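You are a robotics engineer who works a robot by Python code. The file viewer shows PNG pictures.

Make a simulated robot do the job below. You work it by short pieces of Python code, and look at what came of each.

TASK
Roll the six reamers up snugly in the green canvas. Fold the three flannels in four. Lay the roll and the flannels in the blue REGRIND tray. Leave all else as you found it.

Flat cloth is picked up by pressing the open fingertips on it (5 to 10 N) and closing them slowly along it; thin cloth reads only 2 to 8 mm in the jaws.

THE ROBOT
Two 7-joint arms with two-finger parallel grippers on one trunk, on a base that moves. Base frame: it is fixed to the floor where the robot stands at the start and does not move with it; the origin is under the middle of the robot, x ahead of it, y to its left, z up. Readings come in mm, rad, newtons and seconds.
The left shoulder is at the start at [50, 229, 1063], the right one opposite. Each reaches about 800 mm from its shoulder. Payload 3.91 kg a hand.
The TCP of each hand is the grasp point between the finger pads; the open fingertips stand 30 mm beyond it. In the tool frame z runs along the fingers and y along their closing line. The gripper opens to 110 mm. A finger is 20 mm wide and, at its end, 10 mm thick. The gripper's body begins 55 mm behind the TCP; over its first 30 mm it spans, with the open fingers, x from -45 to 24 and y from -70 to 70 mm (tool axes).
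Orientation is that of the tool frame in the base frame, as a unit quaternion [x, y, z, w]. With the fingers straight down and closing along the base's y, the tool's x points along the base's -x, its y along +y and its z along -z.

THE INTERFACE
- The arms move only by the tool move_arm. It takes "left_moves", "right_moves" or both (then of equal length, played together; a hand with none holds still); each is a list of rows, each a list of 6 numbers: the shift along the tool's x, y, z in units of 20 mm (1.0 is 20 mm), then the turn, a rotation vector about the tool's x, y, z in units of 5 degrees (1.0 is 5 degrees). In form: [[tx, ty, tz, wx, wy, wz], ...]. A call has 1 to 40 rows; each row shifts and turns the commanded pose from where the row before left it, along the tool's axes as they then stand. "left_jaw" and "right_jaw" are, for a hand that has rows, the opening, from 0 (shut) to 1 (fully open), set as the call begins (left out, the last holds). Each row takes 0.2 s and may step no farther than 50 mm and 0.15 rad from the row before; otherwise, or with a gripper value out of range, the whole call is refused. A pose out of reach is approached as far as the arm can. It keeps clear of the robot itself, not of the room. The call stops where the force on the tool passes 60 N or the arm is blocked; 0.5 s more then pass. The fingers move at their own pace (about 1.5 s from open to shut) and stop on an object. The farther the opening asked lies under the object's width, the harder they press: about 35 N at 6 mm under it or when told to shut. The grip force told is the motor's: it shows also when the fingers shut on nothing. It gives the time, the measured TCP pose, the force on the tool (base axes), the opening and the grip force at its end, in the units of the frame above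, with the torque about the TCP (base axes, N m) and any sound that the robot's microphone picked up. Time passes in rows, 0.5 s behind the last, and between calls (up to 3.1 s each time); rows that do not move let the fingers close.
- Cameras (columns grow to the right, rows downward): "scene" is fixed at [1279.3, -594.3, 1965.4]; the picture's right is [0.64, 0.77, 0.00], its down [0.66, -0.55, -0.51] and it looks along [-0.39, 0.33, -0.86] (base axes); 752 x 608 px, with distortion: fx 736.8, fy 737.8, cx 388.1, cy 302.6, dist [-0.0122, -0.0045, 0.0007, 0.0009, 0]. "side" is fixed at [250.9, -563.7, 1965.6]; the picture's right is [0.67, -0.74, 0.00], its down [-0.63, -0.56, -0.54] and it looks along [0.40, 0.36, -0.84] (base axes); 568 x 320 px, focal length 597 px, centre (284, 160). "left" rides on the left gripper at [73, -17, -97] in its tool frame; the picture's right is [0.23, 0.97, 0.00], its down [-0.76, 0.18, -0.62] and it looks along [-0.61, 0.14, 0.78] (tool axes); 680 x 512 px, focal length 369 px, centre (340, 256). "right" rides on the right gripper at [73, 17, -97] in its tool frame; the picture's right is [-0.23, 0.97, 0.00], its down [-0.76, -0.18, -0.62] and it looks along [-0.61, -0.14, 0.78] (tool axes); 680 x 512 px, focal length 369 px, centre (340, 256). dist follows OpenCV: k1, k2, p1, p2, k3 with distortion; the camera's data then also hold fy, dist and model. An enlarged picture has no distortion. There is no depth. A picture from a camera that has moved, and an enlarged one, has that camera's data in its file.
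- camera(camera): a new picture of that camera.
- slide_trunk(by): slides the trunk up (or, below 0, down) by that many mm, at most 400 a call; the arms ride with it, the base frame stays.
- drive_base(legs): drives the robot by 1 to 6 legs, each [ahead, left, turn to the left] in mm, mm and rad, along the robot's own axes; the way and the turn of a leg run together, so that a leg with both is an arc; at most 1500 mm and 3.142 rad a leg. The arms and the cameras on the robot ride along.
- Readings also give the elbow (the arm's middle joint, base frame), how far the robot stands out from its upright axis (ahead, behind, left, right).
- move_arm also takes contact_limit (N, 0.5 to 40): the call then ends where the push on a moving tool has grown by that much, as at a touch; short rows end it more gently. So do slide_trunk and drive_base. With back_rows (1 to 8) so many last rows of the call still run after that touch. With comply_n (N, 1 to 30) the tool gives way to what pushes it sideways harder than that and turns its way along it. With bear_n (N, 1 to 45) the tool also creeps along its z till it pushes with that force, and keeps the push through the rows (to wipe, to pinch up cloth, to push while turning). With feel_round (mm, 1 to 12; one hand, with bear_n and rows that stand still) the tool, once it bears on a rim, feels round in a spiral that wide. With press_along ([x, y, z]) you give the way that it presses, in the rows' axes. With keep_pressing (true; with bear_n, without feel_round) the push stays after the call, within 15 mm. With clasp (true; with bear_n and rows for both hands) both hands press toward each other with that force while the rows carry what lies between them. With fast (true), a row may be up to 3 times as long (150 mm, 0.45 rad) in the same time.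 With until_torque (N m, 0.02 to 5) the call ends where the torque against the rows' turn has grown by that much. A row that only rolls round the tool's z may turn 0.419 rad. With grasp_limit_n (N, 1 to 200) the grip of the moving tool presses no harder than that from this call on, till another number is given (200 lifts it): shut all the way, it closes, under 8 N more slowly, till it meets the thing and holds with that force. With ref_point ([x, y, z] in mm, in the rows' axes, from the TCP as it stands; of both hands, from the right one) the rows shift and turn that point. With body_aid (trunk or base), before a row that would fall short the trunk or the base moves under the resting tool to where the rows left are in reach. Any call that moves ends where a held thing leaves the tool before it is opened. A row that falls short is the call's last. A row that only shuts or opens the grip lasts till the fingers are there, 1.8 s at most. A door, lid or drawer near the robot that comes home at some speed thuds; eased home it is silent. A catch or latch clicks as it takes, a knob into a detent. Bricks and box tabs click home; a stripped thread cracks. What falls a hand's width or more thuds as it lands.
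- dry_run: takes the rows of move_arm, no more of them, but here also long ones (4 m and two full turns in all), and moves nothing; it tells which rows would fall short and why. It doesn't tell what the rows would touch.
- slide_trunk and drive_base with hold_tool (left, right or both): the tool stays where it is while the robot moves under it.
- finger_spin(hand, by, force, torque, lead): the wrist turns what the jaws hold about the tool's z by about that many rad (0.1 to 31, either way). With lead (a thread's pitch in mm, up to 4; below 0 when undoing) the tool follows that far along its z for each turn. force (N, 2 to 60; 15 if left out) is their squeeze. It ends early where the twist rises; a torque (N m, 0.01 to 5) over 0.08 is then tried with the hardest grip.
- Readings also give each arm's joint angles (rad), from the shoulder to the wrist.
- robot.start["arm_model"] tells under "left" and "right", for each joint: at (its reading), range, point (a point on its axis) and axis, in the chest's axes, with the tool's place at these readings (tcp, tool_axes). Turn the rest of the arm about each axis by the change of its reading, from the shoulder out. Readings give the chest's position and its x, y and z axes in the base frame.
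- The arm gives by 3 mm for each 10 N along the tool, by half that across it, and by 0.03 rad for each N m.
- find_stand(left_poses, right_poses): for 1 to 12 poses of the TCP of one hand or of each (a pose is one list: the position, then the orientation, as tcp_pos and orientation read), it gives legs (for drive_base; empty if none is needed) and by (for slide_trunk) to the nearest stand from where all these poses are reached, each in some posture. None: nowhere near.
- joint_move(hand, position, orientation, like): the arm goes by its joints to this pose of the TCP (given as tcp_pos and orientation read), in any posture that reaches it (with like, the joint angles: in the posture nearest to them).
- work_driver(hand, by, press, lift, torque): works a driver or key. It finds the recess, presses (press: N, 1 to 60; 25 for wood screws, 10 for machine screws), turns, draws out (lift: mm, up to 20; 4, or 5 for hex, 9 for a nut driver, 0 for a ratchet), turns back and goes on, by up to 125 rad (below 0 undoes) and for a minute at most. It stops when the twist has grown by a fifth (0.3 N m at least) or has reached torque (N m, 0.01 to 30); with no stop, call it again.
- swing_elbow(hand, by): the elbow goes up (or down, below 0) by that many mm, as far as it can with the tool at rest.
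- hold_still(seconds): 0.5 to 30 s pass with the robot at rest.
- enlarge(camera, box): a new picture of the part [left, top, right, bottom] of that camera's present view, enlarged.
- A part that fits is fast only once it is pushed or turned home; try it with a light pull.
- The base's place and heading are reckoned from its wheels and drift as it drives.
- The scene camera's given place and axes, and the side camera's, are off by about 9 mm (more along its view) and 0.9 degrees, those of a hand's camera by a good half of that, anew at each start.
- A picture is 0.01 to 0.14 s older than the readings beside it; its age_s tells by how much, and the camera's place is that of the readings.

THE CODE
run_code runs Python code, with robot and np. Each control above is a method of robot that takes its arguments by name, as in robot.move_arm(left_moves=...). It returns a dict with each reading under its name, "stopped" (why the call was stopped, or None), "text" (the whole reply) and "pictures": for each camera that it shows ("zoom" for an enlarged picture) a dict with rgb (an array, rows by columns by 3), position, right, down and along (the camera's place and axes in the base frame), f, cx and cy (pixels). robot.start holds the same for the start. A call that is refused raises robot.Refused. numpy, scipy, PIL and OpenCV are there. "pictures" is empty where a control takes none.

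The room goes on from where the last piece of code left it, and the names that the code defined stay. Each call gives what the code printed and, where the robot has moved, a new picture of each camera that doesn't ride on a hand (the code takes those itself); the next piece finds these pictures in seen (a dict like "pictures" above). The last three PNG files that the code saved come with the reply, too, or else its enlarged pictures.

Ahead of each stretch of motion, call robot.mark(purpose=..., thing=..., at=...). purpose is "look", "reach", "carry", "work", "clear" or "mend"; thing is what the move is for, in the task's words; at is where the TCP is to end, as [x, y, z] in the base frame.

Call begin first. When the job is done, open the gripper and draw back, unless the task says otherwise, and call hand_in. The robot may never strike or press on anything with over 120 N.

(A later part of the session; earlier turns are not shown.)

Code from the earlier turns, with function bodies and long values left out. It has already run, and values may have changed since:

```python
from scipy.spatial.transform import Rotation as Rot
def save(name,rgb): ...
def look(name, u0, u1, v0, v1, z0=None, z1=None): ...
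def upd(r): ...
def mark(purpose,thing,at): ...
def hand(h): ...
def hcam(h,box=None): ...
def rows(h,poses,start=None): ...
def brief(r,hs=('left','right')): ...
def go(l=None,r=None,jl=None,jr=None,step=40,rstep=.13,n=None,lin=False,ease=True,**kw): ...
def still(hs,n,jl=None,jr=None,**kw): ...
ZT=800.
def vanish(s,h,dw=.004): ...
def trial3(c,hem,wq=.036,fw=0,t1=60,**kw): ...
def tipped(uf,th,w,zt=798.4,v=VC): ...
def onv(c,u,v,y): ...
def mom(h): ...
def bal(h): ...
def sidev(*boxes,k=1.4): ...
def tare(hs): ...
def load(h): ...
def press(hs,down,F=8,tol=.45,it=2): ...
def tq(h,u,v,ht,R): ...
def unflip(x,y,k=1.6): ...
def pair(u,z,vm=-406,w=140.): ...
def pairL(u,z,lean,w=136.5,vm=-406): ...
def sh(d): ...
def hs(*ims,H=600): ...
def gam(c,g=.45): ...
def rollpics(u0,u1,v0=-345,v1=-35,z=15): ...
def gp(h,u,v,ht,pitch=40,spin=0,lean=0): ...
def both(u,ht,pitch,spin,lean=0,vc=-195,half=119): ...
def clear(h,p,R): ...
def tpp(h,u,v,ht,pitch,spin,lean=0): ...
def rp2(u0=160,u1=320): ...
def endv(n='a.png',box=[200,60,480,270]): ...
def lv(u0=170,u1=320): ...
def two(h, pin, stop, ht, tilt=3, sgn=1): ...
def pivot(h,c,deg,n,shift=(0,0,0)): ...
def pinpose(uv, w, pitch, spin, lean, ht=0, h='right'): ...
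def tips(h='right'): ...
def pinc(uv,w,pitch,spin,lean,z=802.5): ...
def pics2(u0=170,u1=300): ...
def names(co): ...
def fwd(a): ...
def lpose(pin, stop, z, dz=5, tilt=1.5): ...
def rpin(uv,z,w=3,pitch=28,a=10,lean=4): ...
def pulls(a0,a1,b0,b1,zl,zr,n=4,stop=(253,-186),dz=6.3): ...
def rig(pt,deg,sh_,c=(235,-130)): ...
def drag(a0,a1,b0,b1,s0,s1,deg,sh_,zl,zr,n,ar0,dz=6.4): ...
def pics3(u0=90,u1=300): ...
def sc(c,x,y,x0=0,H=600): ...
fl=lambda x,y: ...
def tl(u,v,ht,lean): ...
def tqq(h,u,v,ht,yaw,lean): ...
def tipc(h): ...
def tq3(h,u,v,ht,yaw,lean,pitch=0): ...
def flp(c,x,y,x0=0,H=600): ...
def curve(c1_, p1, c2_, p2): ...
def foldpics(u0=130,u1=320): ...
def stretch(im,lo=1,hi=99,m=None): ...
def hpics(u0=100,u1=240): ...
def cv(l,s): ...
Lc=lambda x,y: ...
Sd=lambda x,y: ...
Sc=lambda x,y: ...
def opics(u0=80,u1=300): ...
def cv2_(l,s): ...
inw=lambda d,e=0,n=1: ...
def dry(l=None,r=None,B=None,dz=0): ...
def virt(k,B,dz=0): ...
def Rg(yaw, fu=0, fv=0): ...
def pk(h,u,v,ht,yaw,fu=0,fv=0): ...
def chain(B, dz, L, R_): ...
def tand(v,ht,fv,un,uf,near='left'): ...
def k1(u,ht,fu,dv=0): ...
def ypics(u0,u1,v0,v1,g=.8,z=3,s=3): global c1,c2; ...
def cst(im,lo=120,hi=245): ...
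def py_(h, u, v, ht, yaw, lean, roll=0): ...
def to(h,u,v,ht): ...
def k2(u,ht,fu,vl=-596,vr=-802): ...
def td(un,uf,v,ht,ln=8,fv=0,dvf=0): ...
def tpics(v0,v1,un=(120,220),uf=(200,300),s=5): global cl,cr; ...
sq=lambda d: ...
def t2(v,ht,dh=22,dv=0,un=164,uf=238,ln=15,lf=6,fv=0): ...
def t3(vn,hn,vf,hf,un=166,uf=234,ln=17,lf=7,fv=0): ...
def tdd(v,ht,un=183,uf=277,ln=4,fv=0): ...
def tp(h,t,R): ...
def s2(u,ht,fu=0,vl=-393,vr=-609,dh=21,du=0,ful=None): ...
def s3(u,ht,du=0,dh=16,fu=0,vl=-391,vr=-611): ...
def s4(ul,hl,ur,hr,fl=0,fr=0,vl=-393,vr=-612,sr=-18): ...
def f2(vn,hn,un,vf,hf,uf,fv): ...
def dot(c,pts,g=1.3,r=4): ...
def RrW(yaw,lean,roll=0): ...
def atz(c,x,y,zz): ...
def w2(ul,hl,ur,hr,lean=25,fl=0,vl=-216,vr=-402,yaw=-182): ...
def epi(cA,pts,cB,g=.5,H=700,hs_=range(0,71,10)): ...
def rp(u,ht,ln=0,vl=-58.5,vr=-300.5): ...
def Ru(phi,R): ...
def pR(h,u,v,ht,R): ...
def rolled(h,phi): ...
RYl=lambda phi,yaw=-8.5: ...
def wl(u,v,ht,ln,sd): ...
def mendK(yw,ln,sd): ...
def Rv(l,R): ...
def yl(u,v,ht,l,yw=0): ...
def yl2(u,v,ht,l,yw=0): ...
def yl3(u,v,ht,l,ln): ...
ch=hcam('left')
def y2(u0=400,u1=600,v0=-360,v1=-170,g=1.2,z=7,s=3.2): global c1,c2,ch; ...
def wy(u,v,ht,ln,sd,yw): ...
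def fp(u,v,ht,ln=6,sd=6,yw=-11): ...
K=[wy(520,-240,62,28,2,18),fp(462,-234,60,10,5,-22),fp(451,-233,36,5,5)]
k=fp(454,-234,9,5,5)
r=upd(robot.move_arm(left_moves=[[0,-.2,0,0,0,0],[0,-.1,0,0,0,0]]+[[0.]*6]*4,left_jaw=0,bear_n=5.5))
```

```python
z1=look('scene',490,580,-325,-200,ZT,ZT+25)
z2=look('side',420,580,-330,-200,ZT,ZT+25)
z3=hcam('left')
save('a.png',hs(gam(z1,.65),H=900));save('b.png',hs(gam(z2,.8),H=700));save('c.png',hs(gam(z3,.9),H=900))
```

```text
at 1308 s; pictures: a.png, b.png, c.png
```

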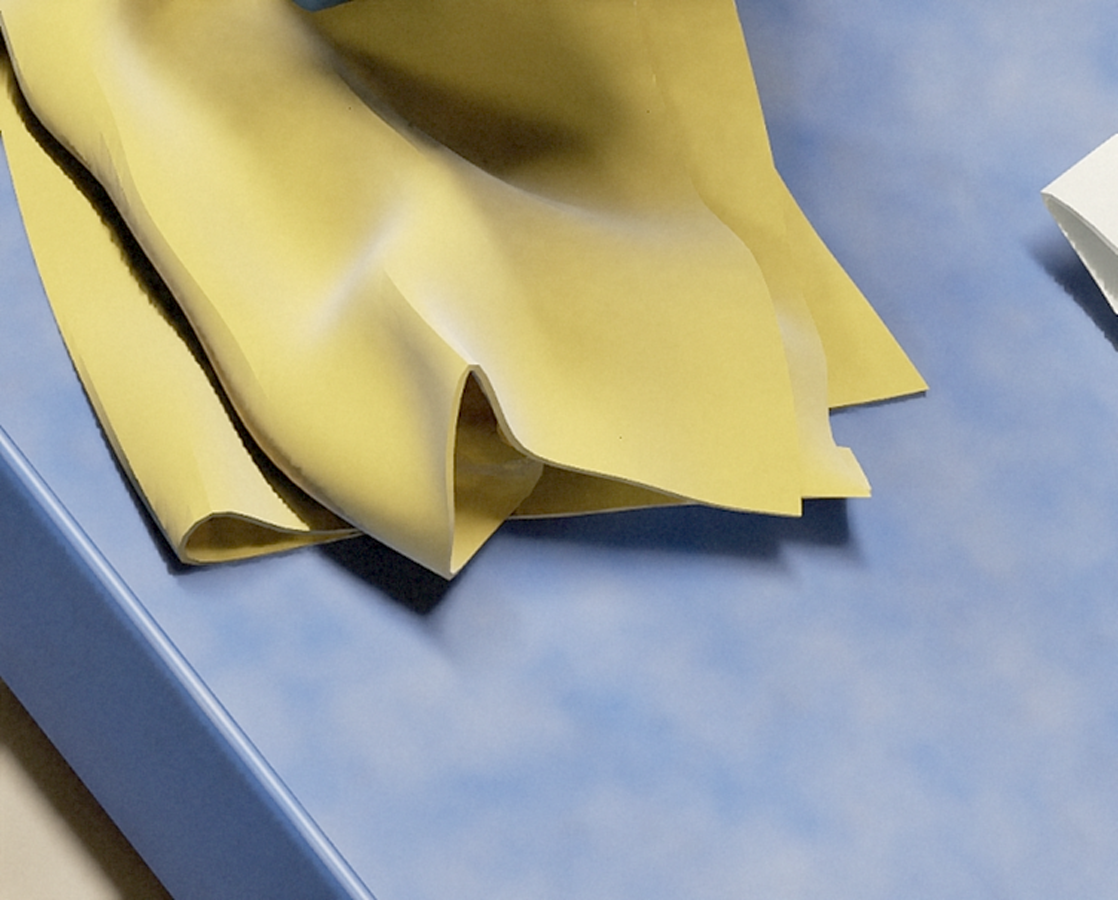

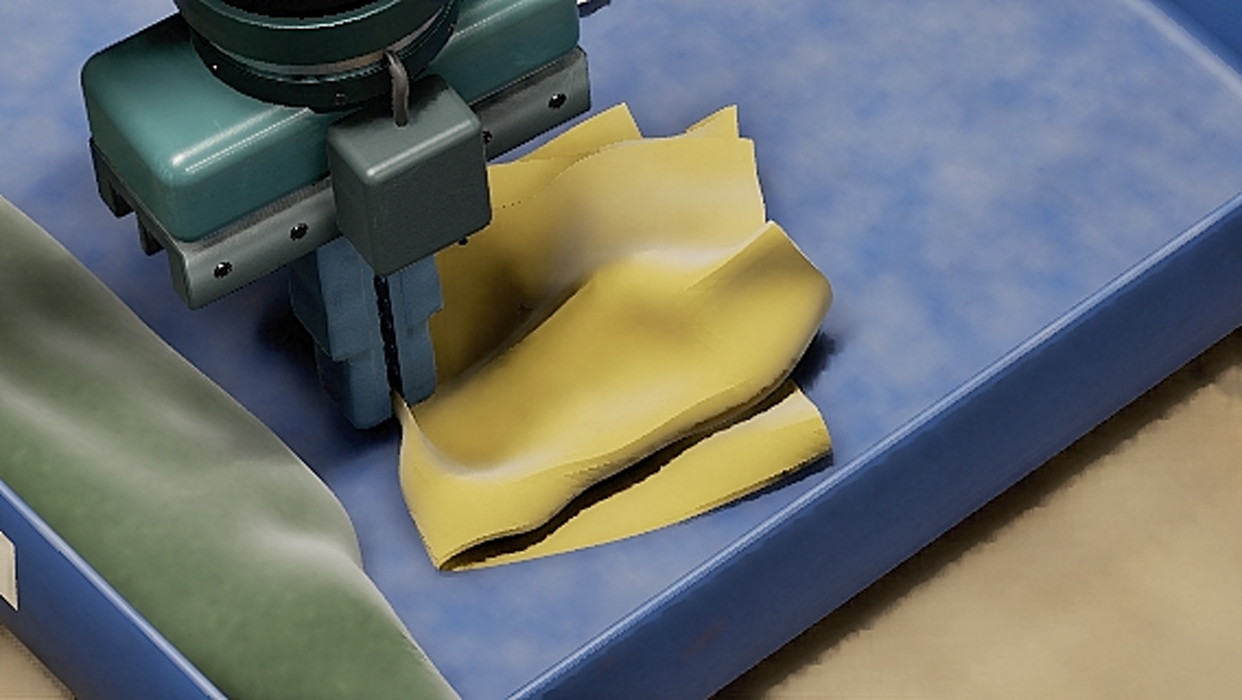

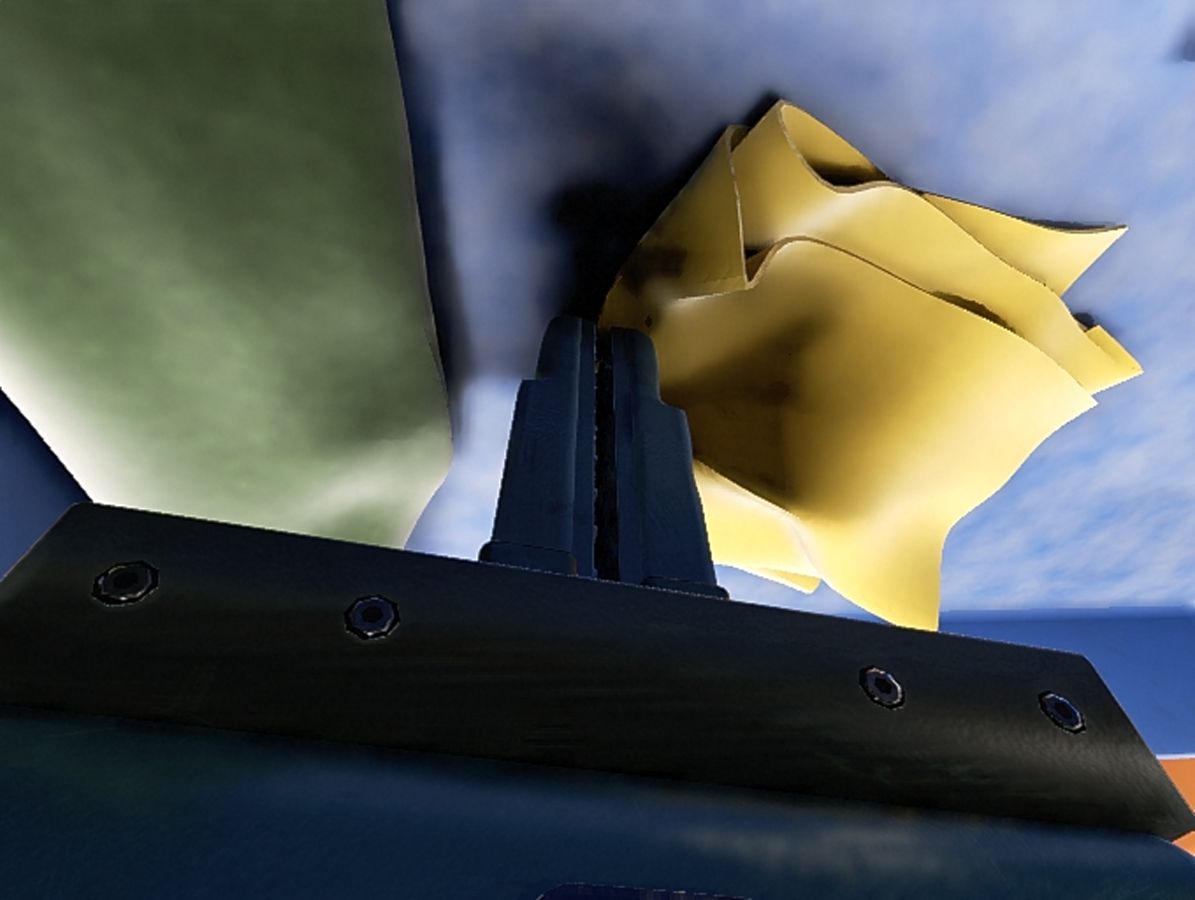

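```python
K=[fp(446,-233,15,5,5,-14),fp(452,-236,30,5,5,-18)]
mark('mend','yellow flannel',K[-1][0])
r=go(l=K[:1],step=8)
r=go(l=K[1:],step=8,jl=36,pre=1)
print(tipc('left'));y2(400,600,-340,-150,z=10)
```

```text
left [ 444.4 -229.5  842.4] z [0.06, -0.11, -0.99] F [0.1 0.4 0.3] w 1.8 g 34.9
t 1309.0 ["left joints allow a turn about the tool's z of: [1.571, -4.363]", 'stops so far: 1']
left [ 450.1 -233.1  860.2] z [0.05, -0.11, -0.99] F [0.1 0.2 0.8] w 36.0 g 0.1
t 1311.0 ["left joints allow a turn about the tool's z of: [1.571, -4.363]", 'stops so far: 1']
[ 451.7 -236.4   31.8]
at 1311 s; pictures: scene, side, a.png, b.png
```

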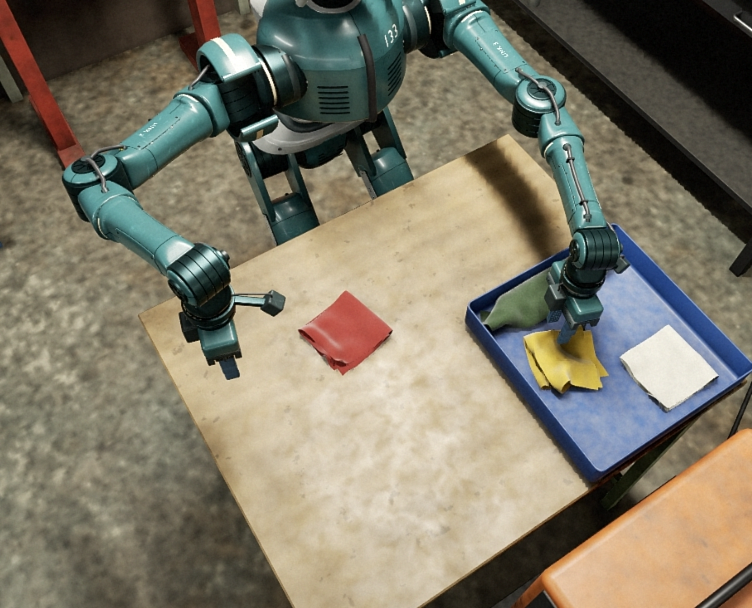

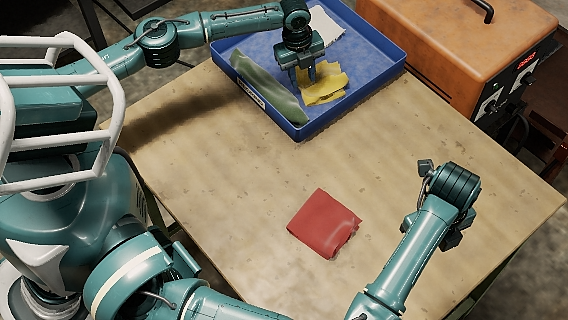

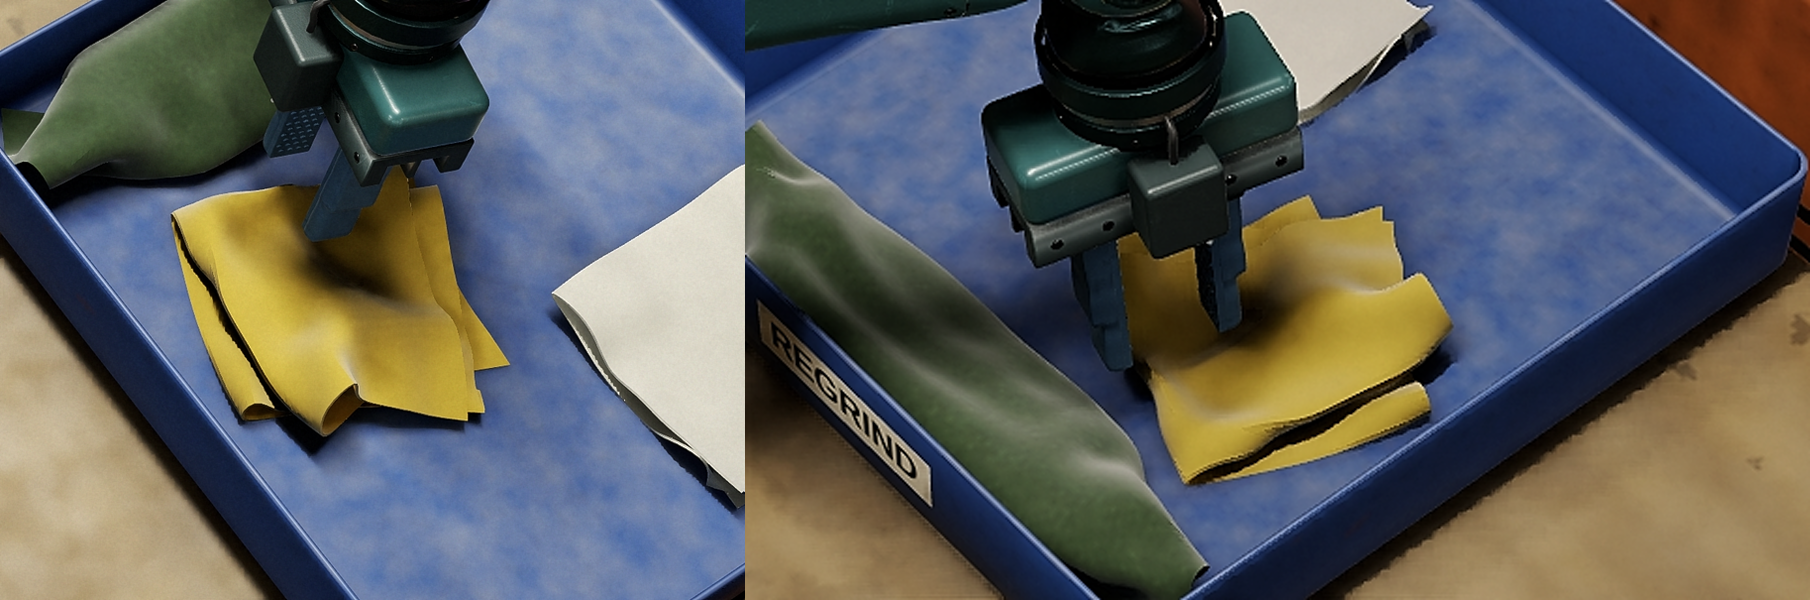

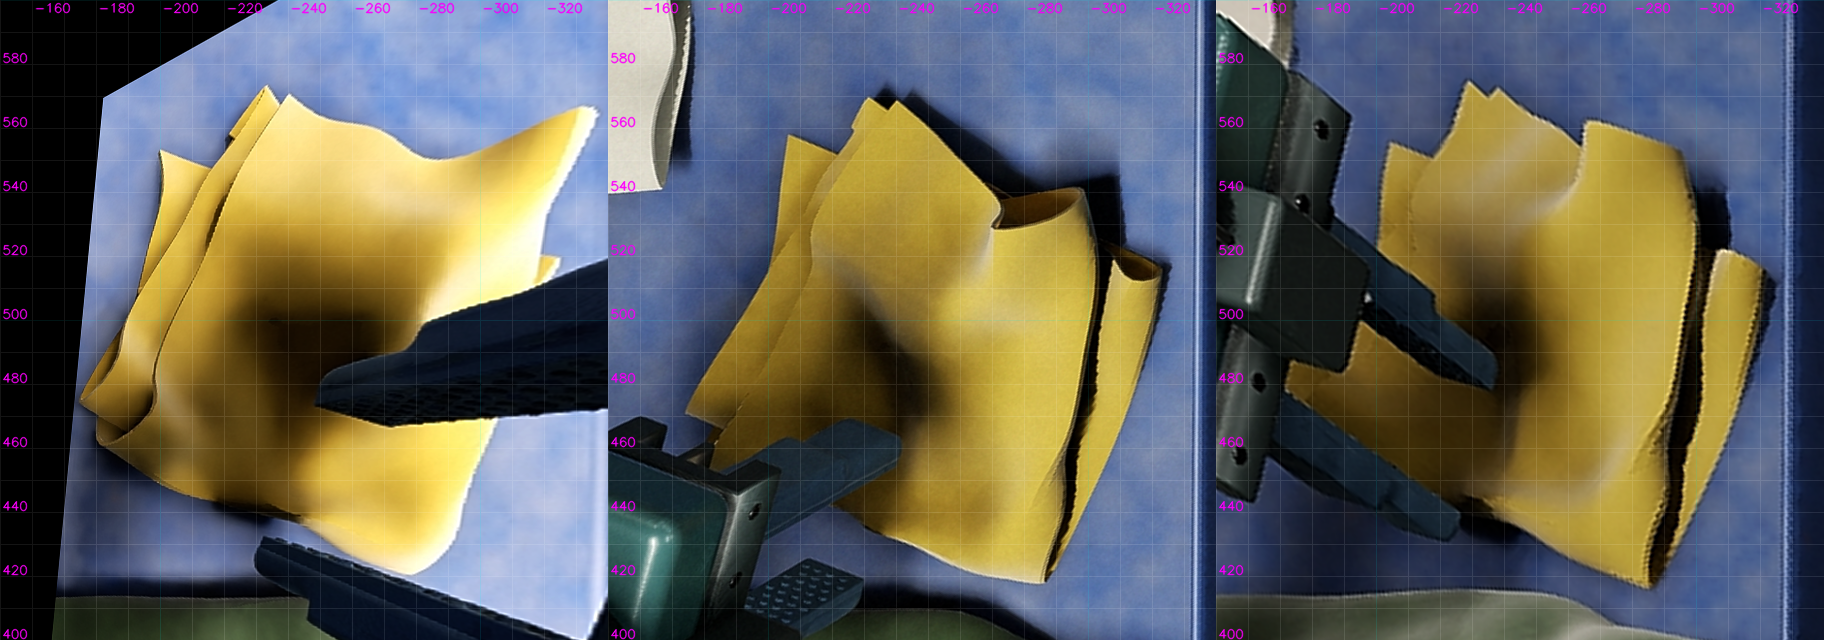

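```python
k=fp(452,-239,8.5,3.6,4,-21)
o=go(l=[k,fp(466,-244,6,3.6,4,-21)],dry=True)
if 'every row' in o['text']:
    mark('mend','yellow flannel',k[0])
    tare(['left'])
    r=go(l=[k],step=14)
    r=still(['left'],6,bear_n=6)
    print(tipc('left'),load('left'))
    y2(400,600,-340,-150,z=10)
```

```text
2 rows: left hand would fall short: row 2 (row 2: joint 4 at its end (1 is at the shoulder); short by 14.0 mm and 0.0 rad; no clear posture reaches the last pose from here; it does with the base 100.0 mm ahead and 0.0 to the left; it does with the tool turned by [0.157, -0.489, 0.052] rad about the base axes; with body_aid the robot looks for a place from which the rows are in reach)
at 1311 s; pictures: scene, side
```

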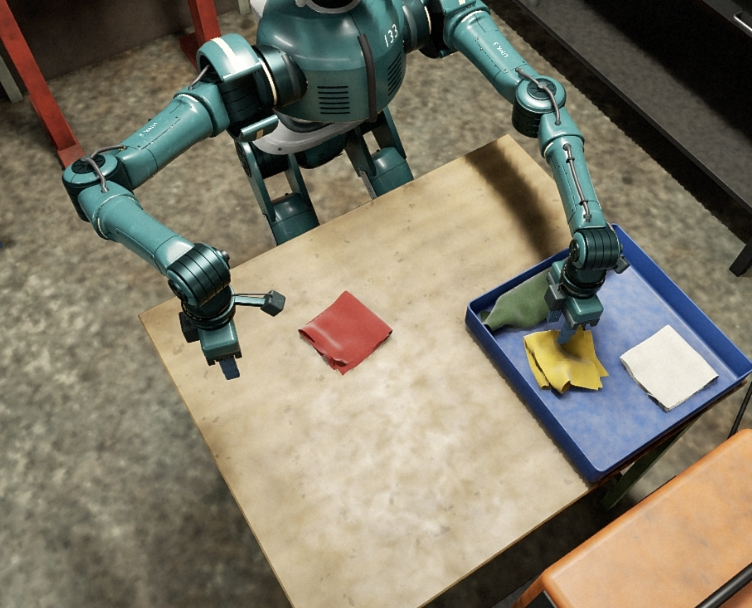

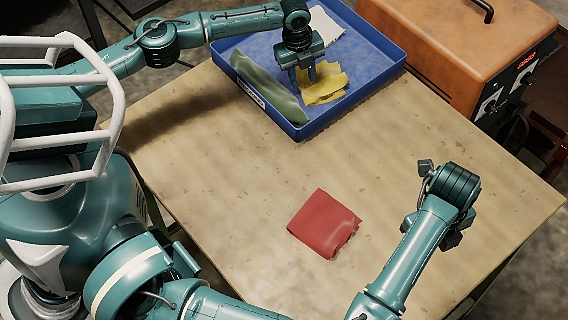

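```python
k=fp(452,-239,8.5,4.2,0,-21);k2=fp(464,-243.5,6,8,0,-21)
o=go(l=[k,fp(452,-239,4,4.2,0,-21),k2],dry=True,step=10)
if 'every row' in o['text']:
    mark('mend','yellow flannel',k[0])
    tare(['left'])
    r=go(l=[k],step=14)
    r=still(['left'],6,bear_n=6)
    print(tipc('left'),load('left'))
    y2(400,600,-340,-150,z=10)
```

```text
5 rows: every row is in reach
left [ 450.4 -237.7  836.7] z [0.06, -0.03, -1.0] F [0.1 0.5 0.8] w 36.0 g 0.1
t 1311.7 ["left joints allow a turn about the tool's z of: [1.396, -4.538]", 'stops so far: 1']
left [ 450.9 -238.2  833.7] z [0.07, -0.03, -1.0] F [-0.9  0.6  6.1] w 36.0 g 0.2
t 1313.2 ["left joints allow a turn about the tool's z of: [1.396, -4.538]", 'stops so far: 1']
[ 452.9 -239.     5.2] (np.float64(-0.032523034619653814), np.float64(5.347034835152096))
at 1313 s; pictures: scene, side, a.png, b.png
```

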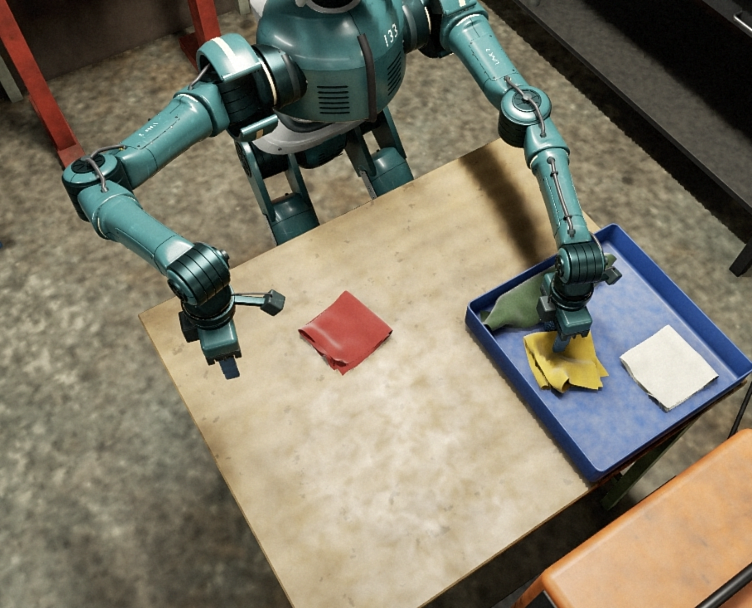

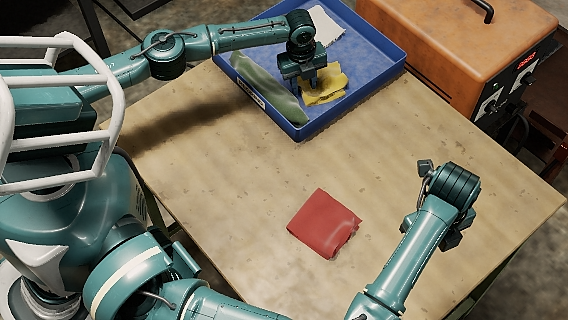

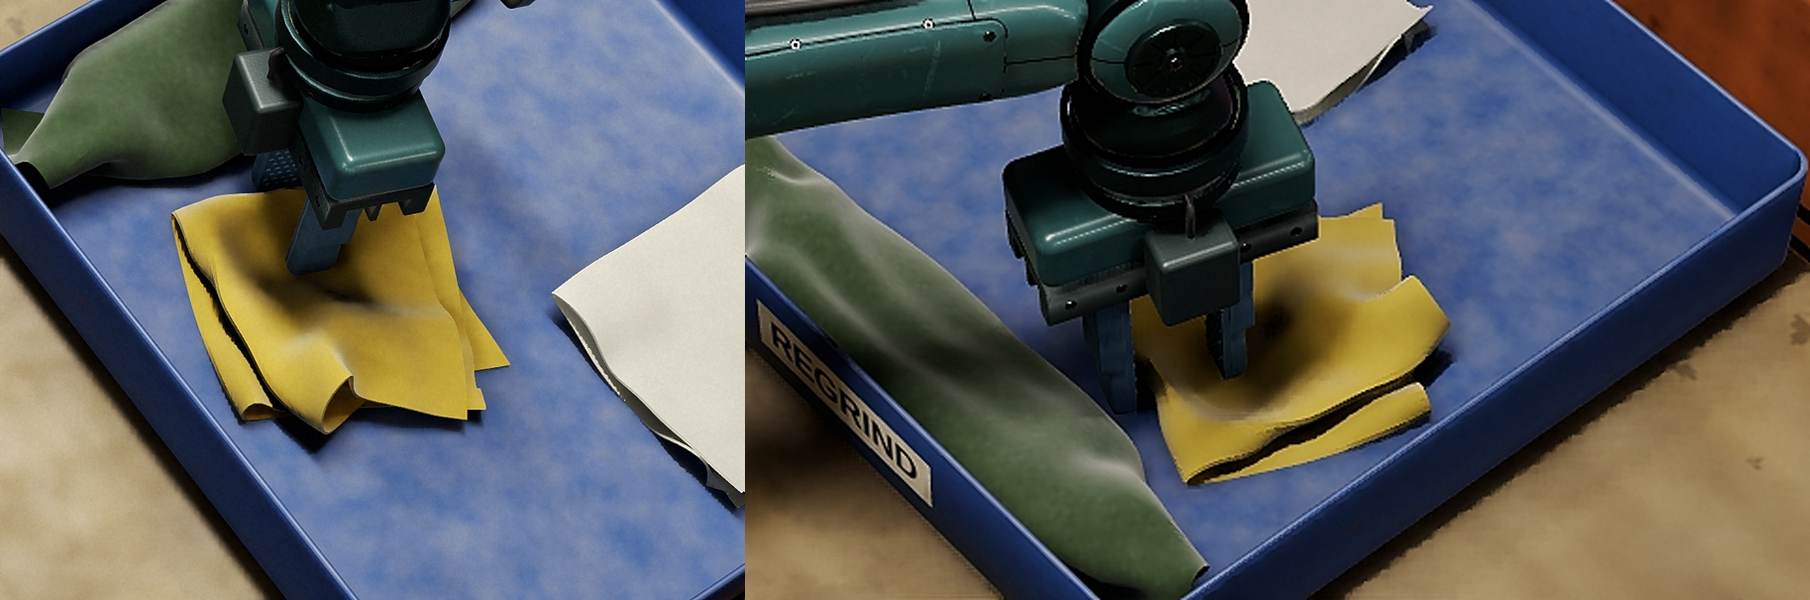

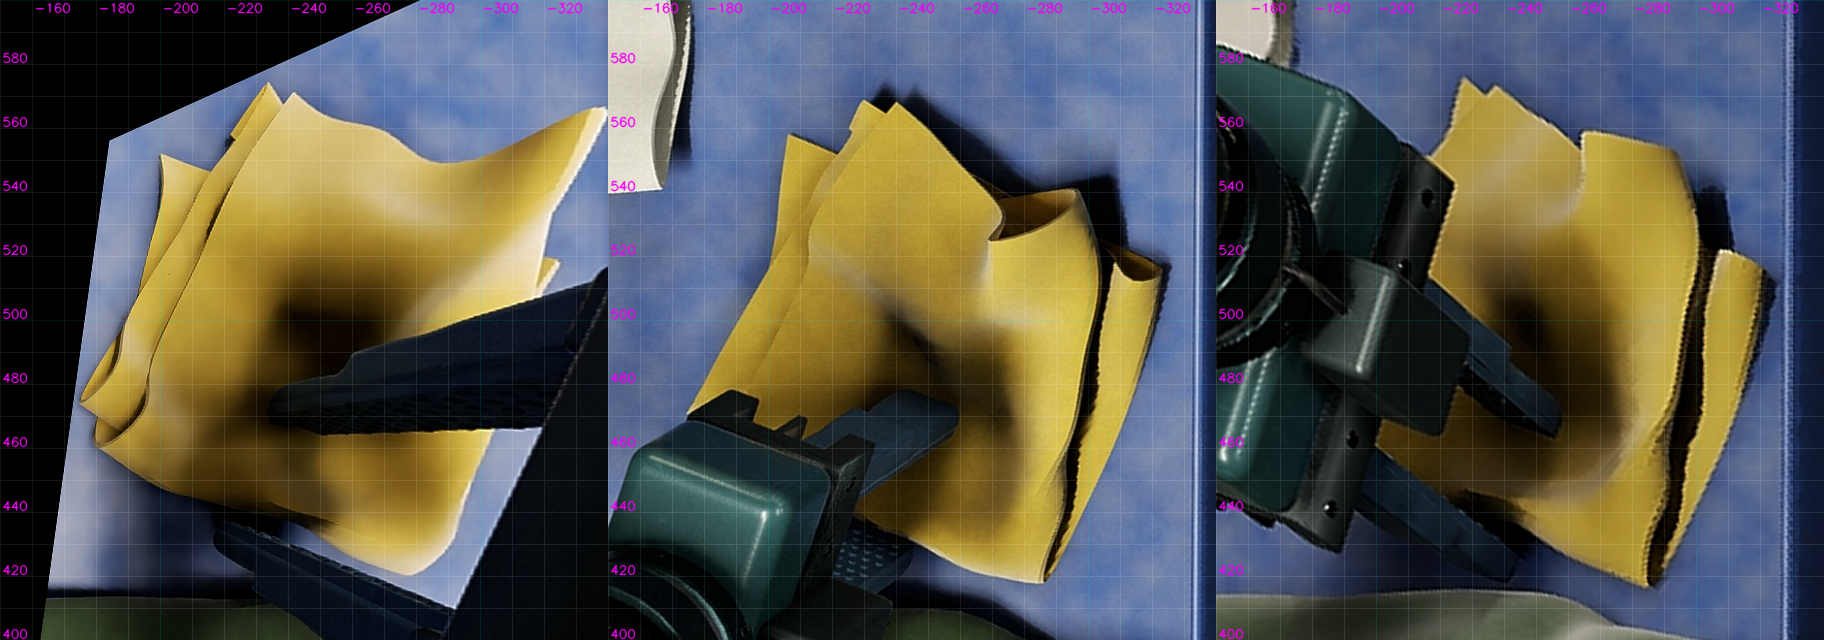

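```python
p,R=hand('left');t=p+R@[0,0,30]
a=np.array([np.cos(np.radians(-21)),np.sin(np.radians(-21)),0]);ax=np.array([a[1],-a[0],0])
def st_(d,l):
    R2=Rot.from_rotvec(ax*np.radians(l)).as_matrix()@R
    return (t+a*d-R2@[0,0,30],R2)
P=[st_(7,2.2),st_(12,3.8)];print(P[-1][1][:,2])
rw=rows('left',P)+[[0.]*6]*4
o=robot.dry_run(left_moves=rw);print(o['text'])
if 'every row' in o['text']:
    r=upd(robot.move_arm(left_moves=rw,left_jaw=0,bear_n=6));brief(r,['left']);print(load('left'),tipc('left'))
    y2(400,600,-340,-150,z=10)
```

```text
[ 0.1 -0.1 -1. ]
every row is in reach
left [ 459.3 -242.   835. ] z [0.13, -0.05, -0.99] F [-0.7  0.4  6.2] w 3.0 g 35.4
t 1314.6 ["left joints allow a turn about the tool's z of: [1.396, -4.363]", 'stops so far: 1']
(np.float64(-0.016396509722071653), np.float64(5.431556879133835)) [ 463.4 -243.4    6.7]
at 1315 s; pictures: scene, side, a.png, b.png
```

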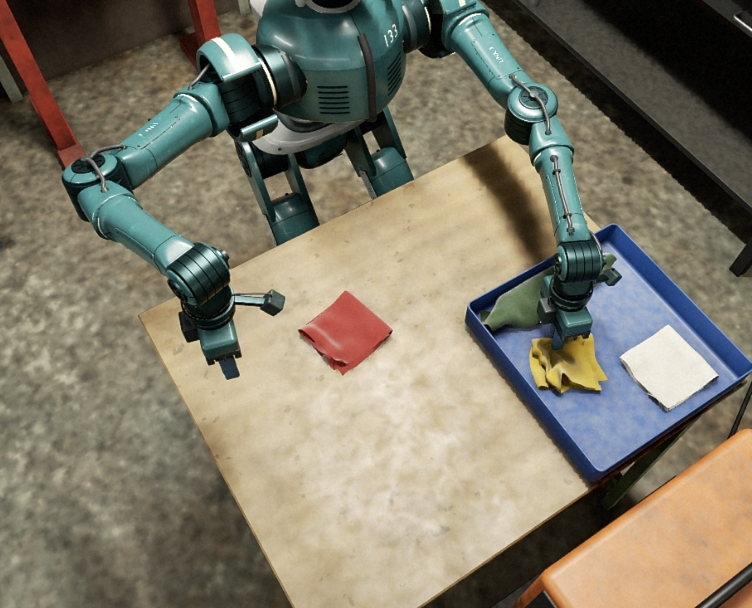

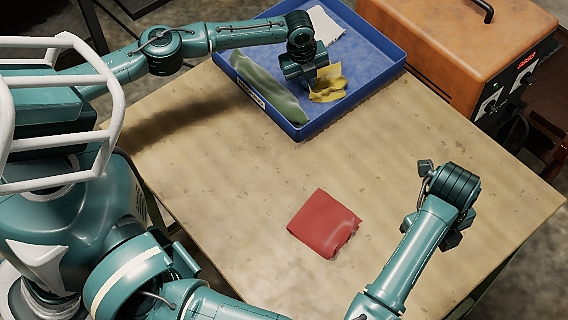

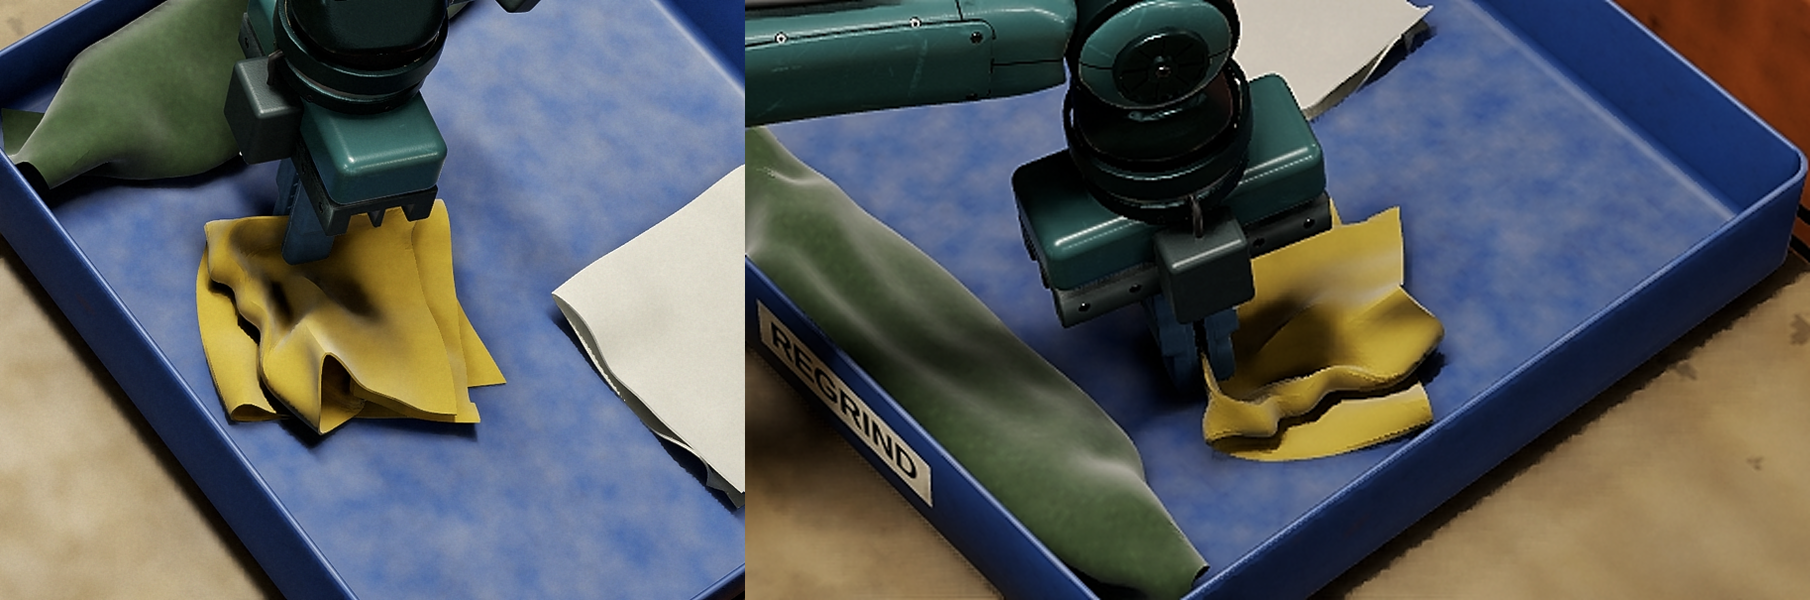

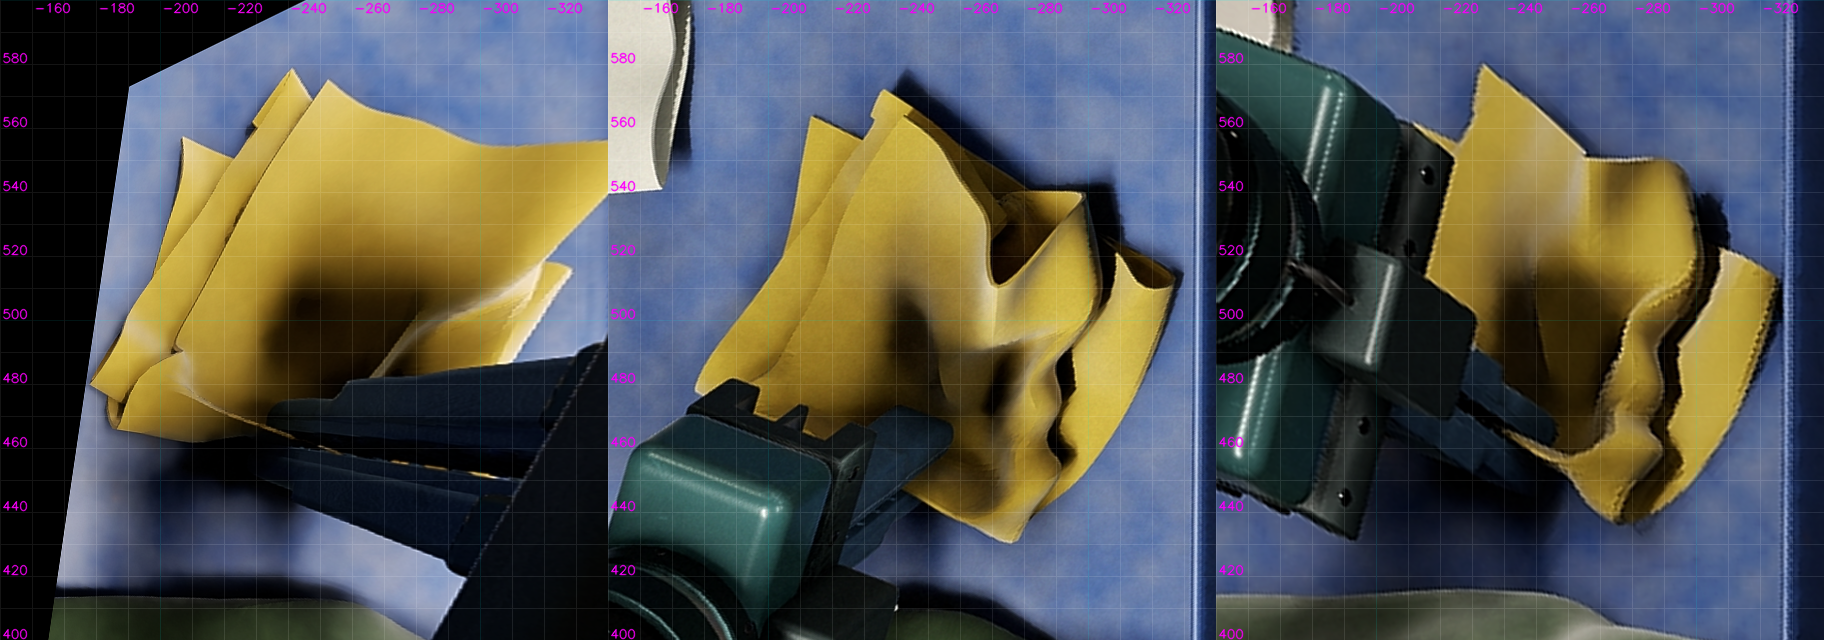

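```python
K=[fp(464,-243,25,9,0,-21),fp(474,-243,62,12,0,-24)]
o=go(l=K,dry=True,step=14)
if 'every row' in o['text']:
    mark('mend','yellow flannel',K[-1][0])
    r=go(l=K,step=14);print(tipc('left'))
    y2(400,600,-340,-150,z=10)
    save('c.png',hs(gam(ch,.9),H=800))
```

```text
5 rows: every row is in reach
left [ 468.8 -240.9  889.6] z [0.19, -0.08, -0.98] F [0.2 0.3 0.6] w 3.0 g 34.8
t 1316.0 ["left joints allow a turn about the tool's z of: [1.396, -4.538]", 'stops so far: 1']
[ 474.3 -243.4   61.6]
at 1316 s; pictures: scene, side, a.png, b.png, c.png
```

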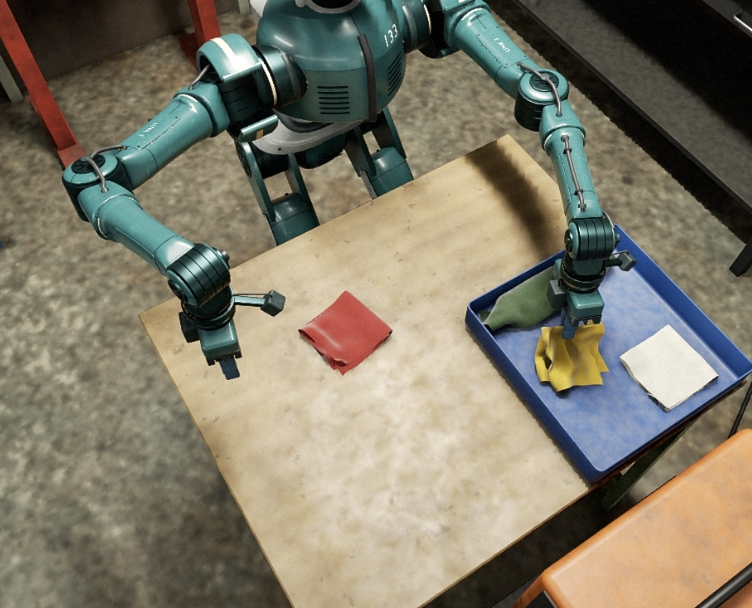

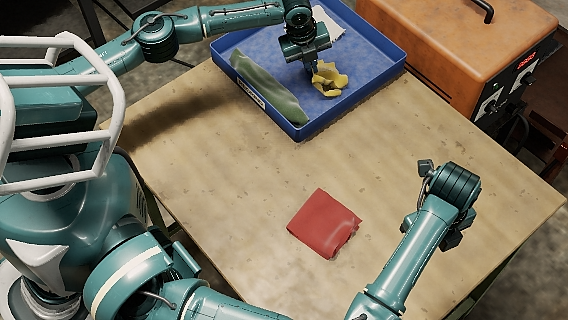

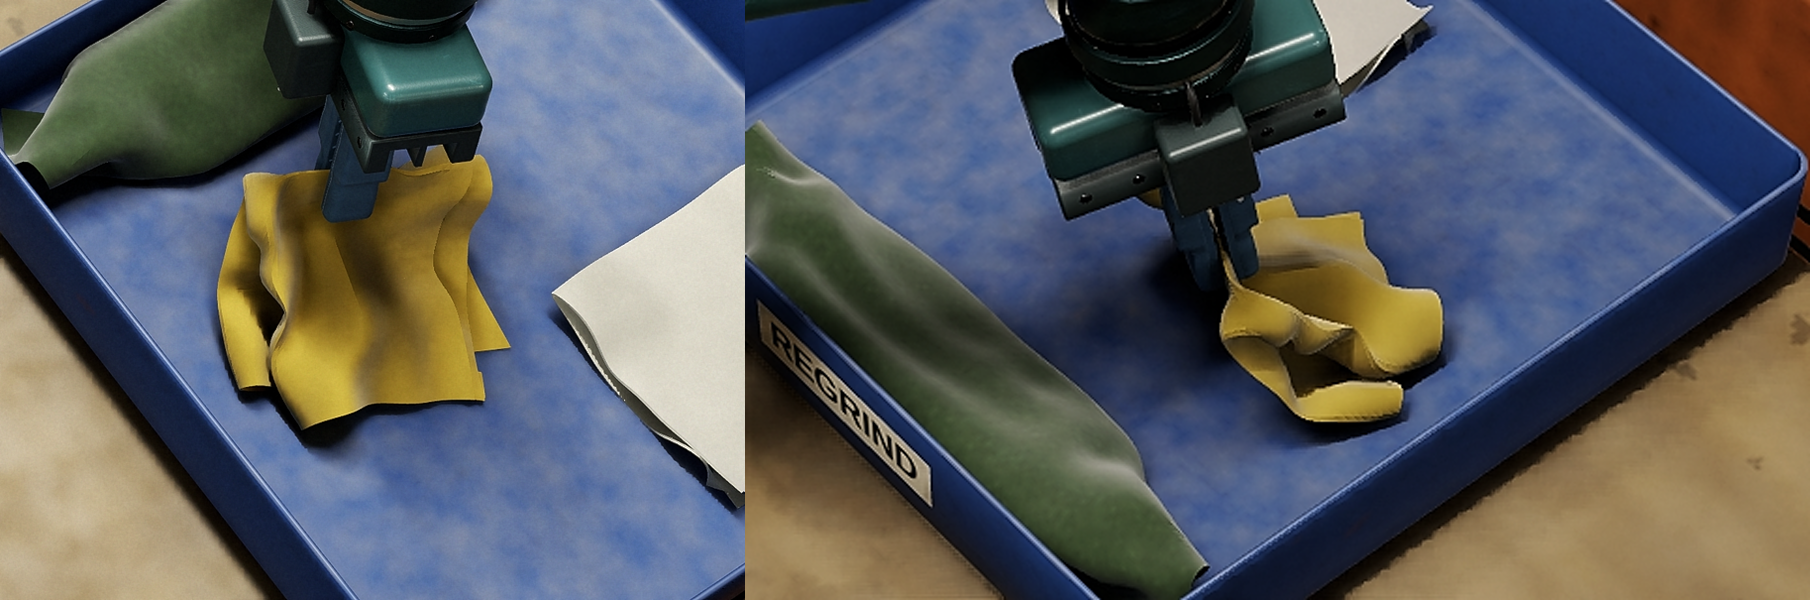

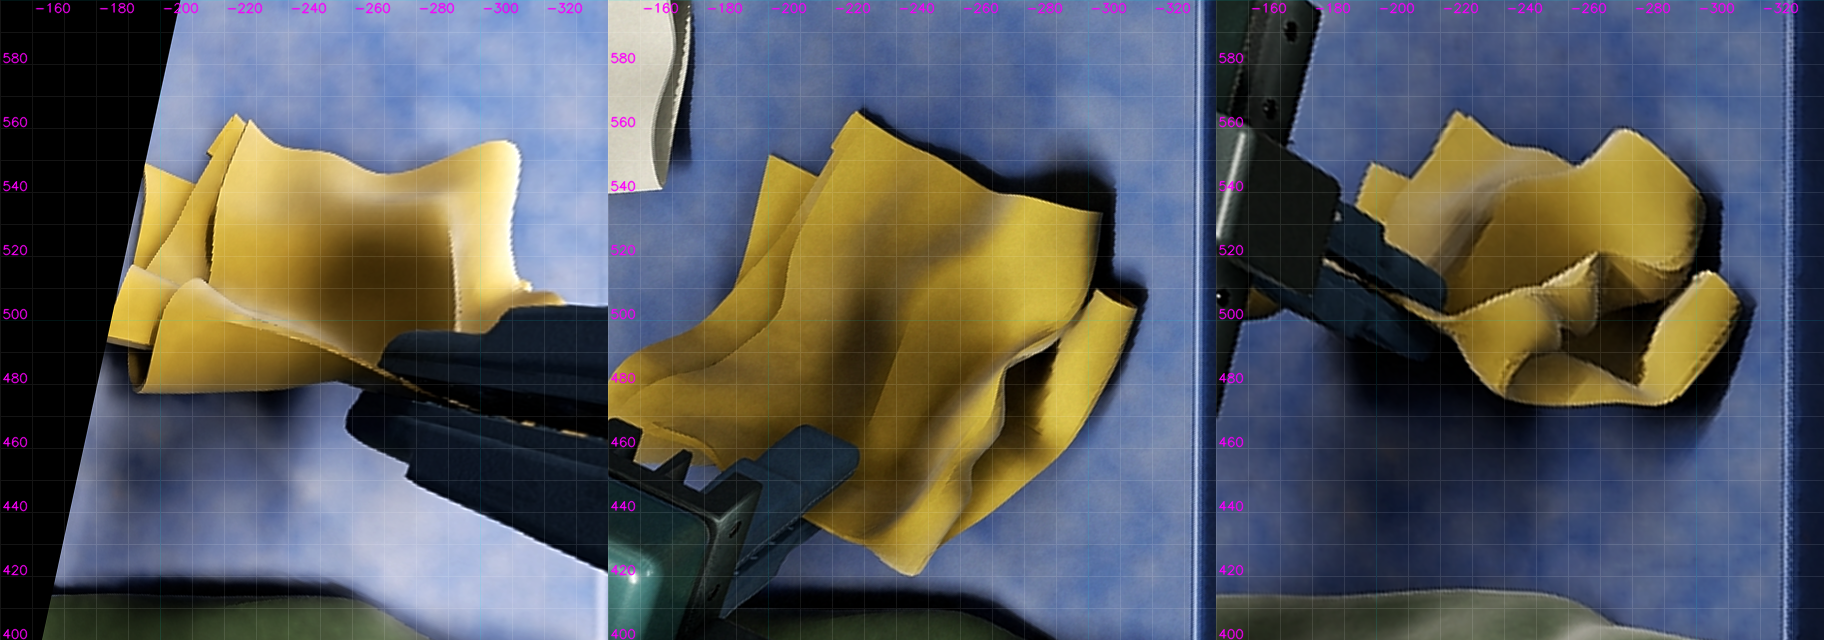

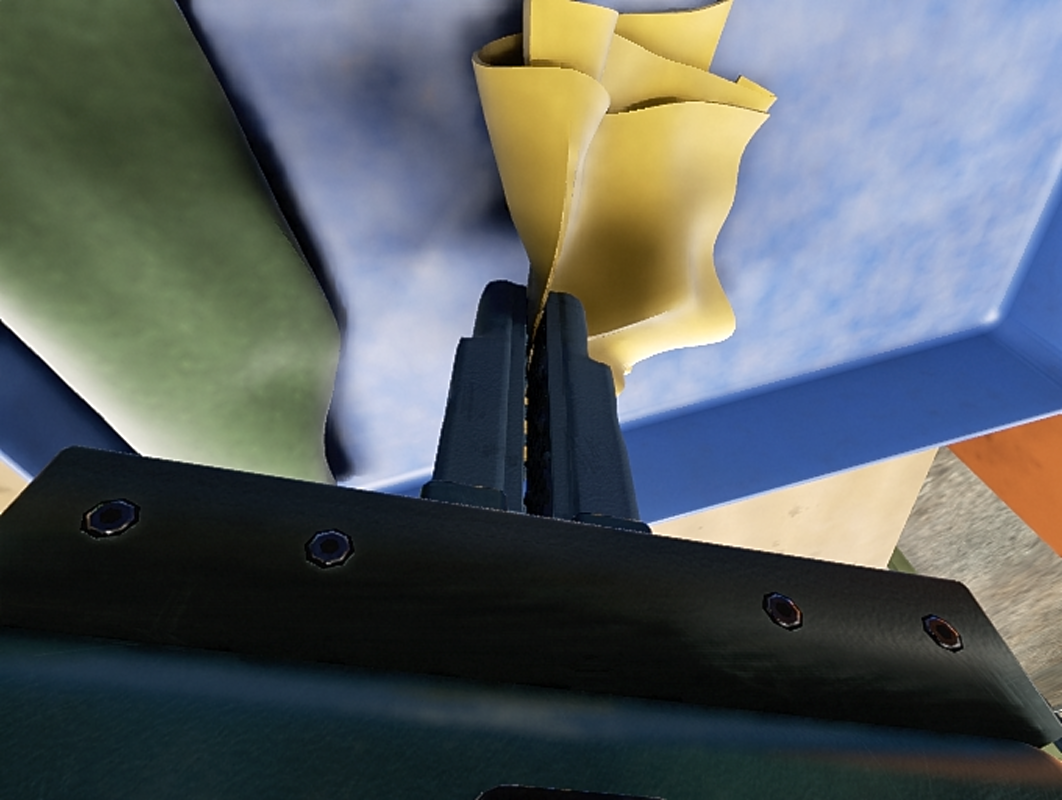

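```python
def cp(u,v,ht,ln,sd,yw=0): return wy(u,v,ht,ln,sd,yw)
K=[fp(484,-243,110,13,0,-32),cp(478,-195,140,11,0,30),cp(474,-140,142,8,0,0)]
o=go(l=K,dry=True,step=25)
if 'every row' in o['text']:
    mark('mend','yellow flannel',K[-1][0])
    r=go(l=K,step=25,rstep=.11,post=1);print(tipc('left'))
    ch=hcam('left');c1=look('scene',400,550,-200,-80,ZT,ZT+170);c2=look('side',400,550,-200,-80,ZT,ZT+170)
    save('a.png',hs(gam(c1,.8),gam(c2,.8)));save('b.png',hs(gam(ch,.9),gam(hcam('right'),.9),H=700))
```

```text
12 rows: left hand would fall short: row 4 (row 4: the arm is stretched; short by 6.0 mm and 0.07 rad; another posture of the arm reaches the last pose; with body_aid the robot looks for a place from which the rows are in reach)
at 1316 s; pictures: scene, side
```

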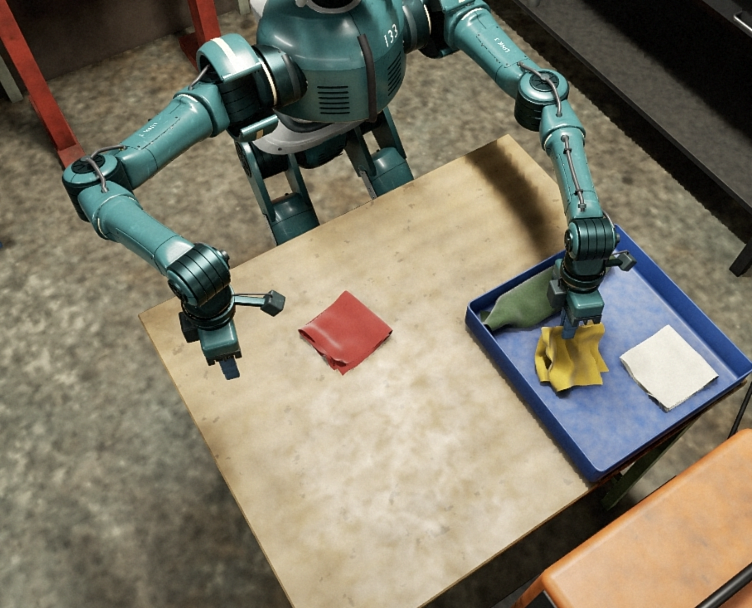

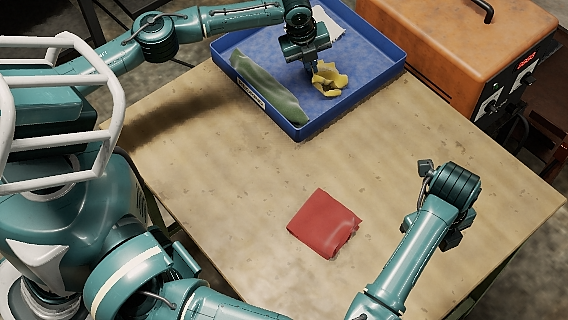

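```python
def gp(u,v,ht,yaw,ln,sd,h='left'): return pR(h,u,v,ht,Rv(ln,Ru(sd,Rg(yaw,0,0))))
K=[gp(478,-240,110,-122,13,4),gp(474,-195,138,-150,12,2),gp(472,-140,142,-180,9,0)]
o=go(l=K,dry=True,step=25,rstep=.11)
if 'every row' in o['text']:
    mark('mend','yellow flannel',K[-1][0])
    r=go(l=K,step=25,rstep=.11,post=1);print(tipc('left'))
    ch=hcam('left');c1=look('scene',400,550,-200,-80,ZT,ZT+170);c2=look('side',400,550,-200,-80,ZT,ZT+170)
    save('a.png',hs(gam(c1,.8),gam(c2,.8)));save('b.png',hs(gam(ch,.9),gam(hcam('right'),.9),H=700))
```

```text
13 rows: every row is in reach
left [ 466.7 -138.9  969.9] z [0.16, -0.0, -0.99] F [-0.   0.1  0.3] w 3.0 g 35.0
t 1319.0 ["left joints allow a turn about the tool's z of: [0.175, -5.76]", 'stops so far: 1']
[ 471.5 -139.   141.7]
at 1320 s; pictures: scene, side, a.png, b.png
```

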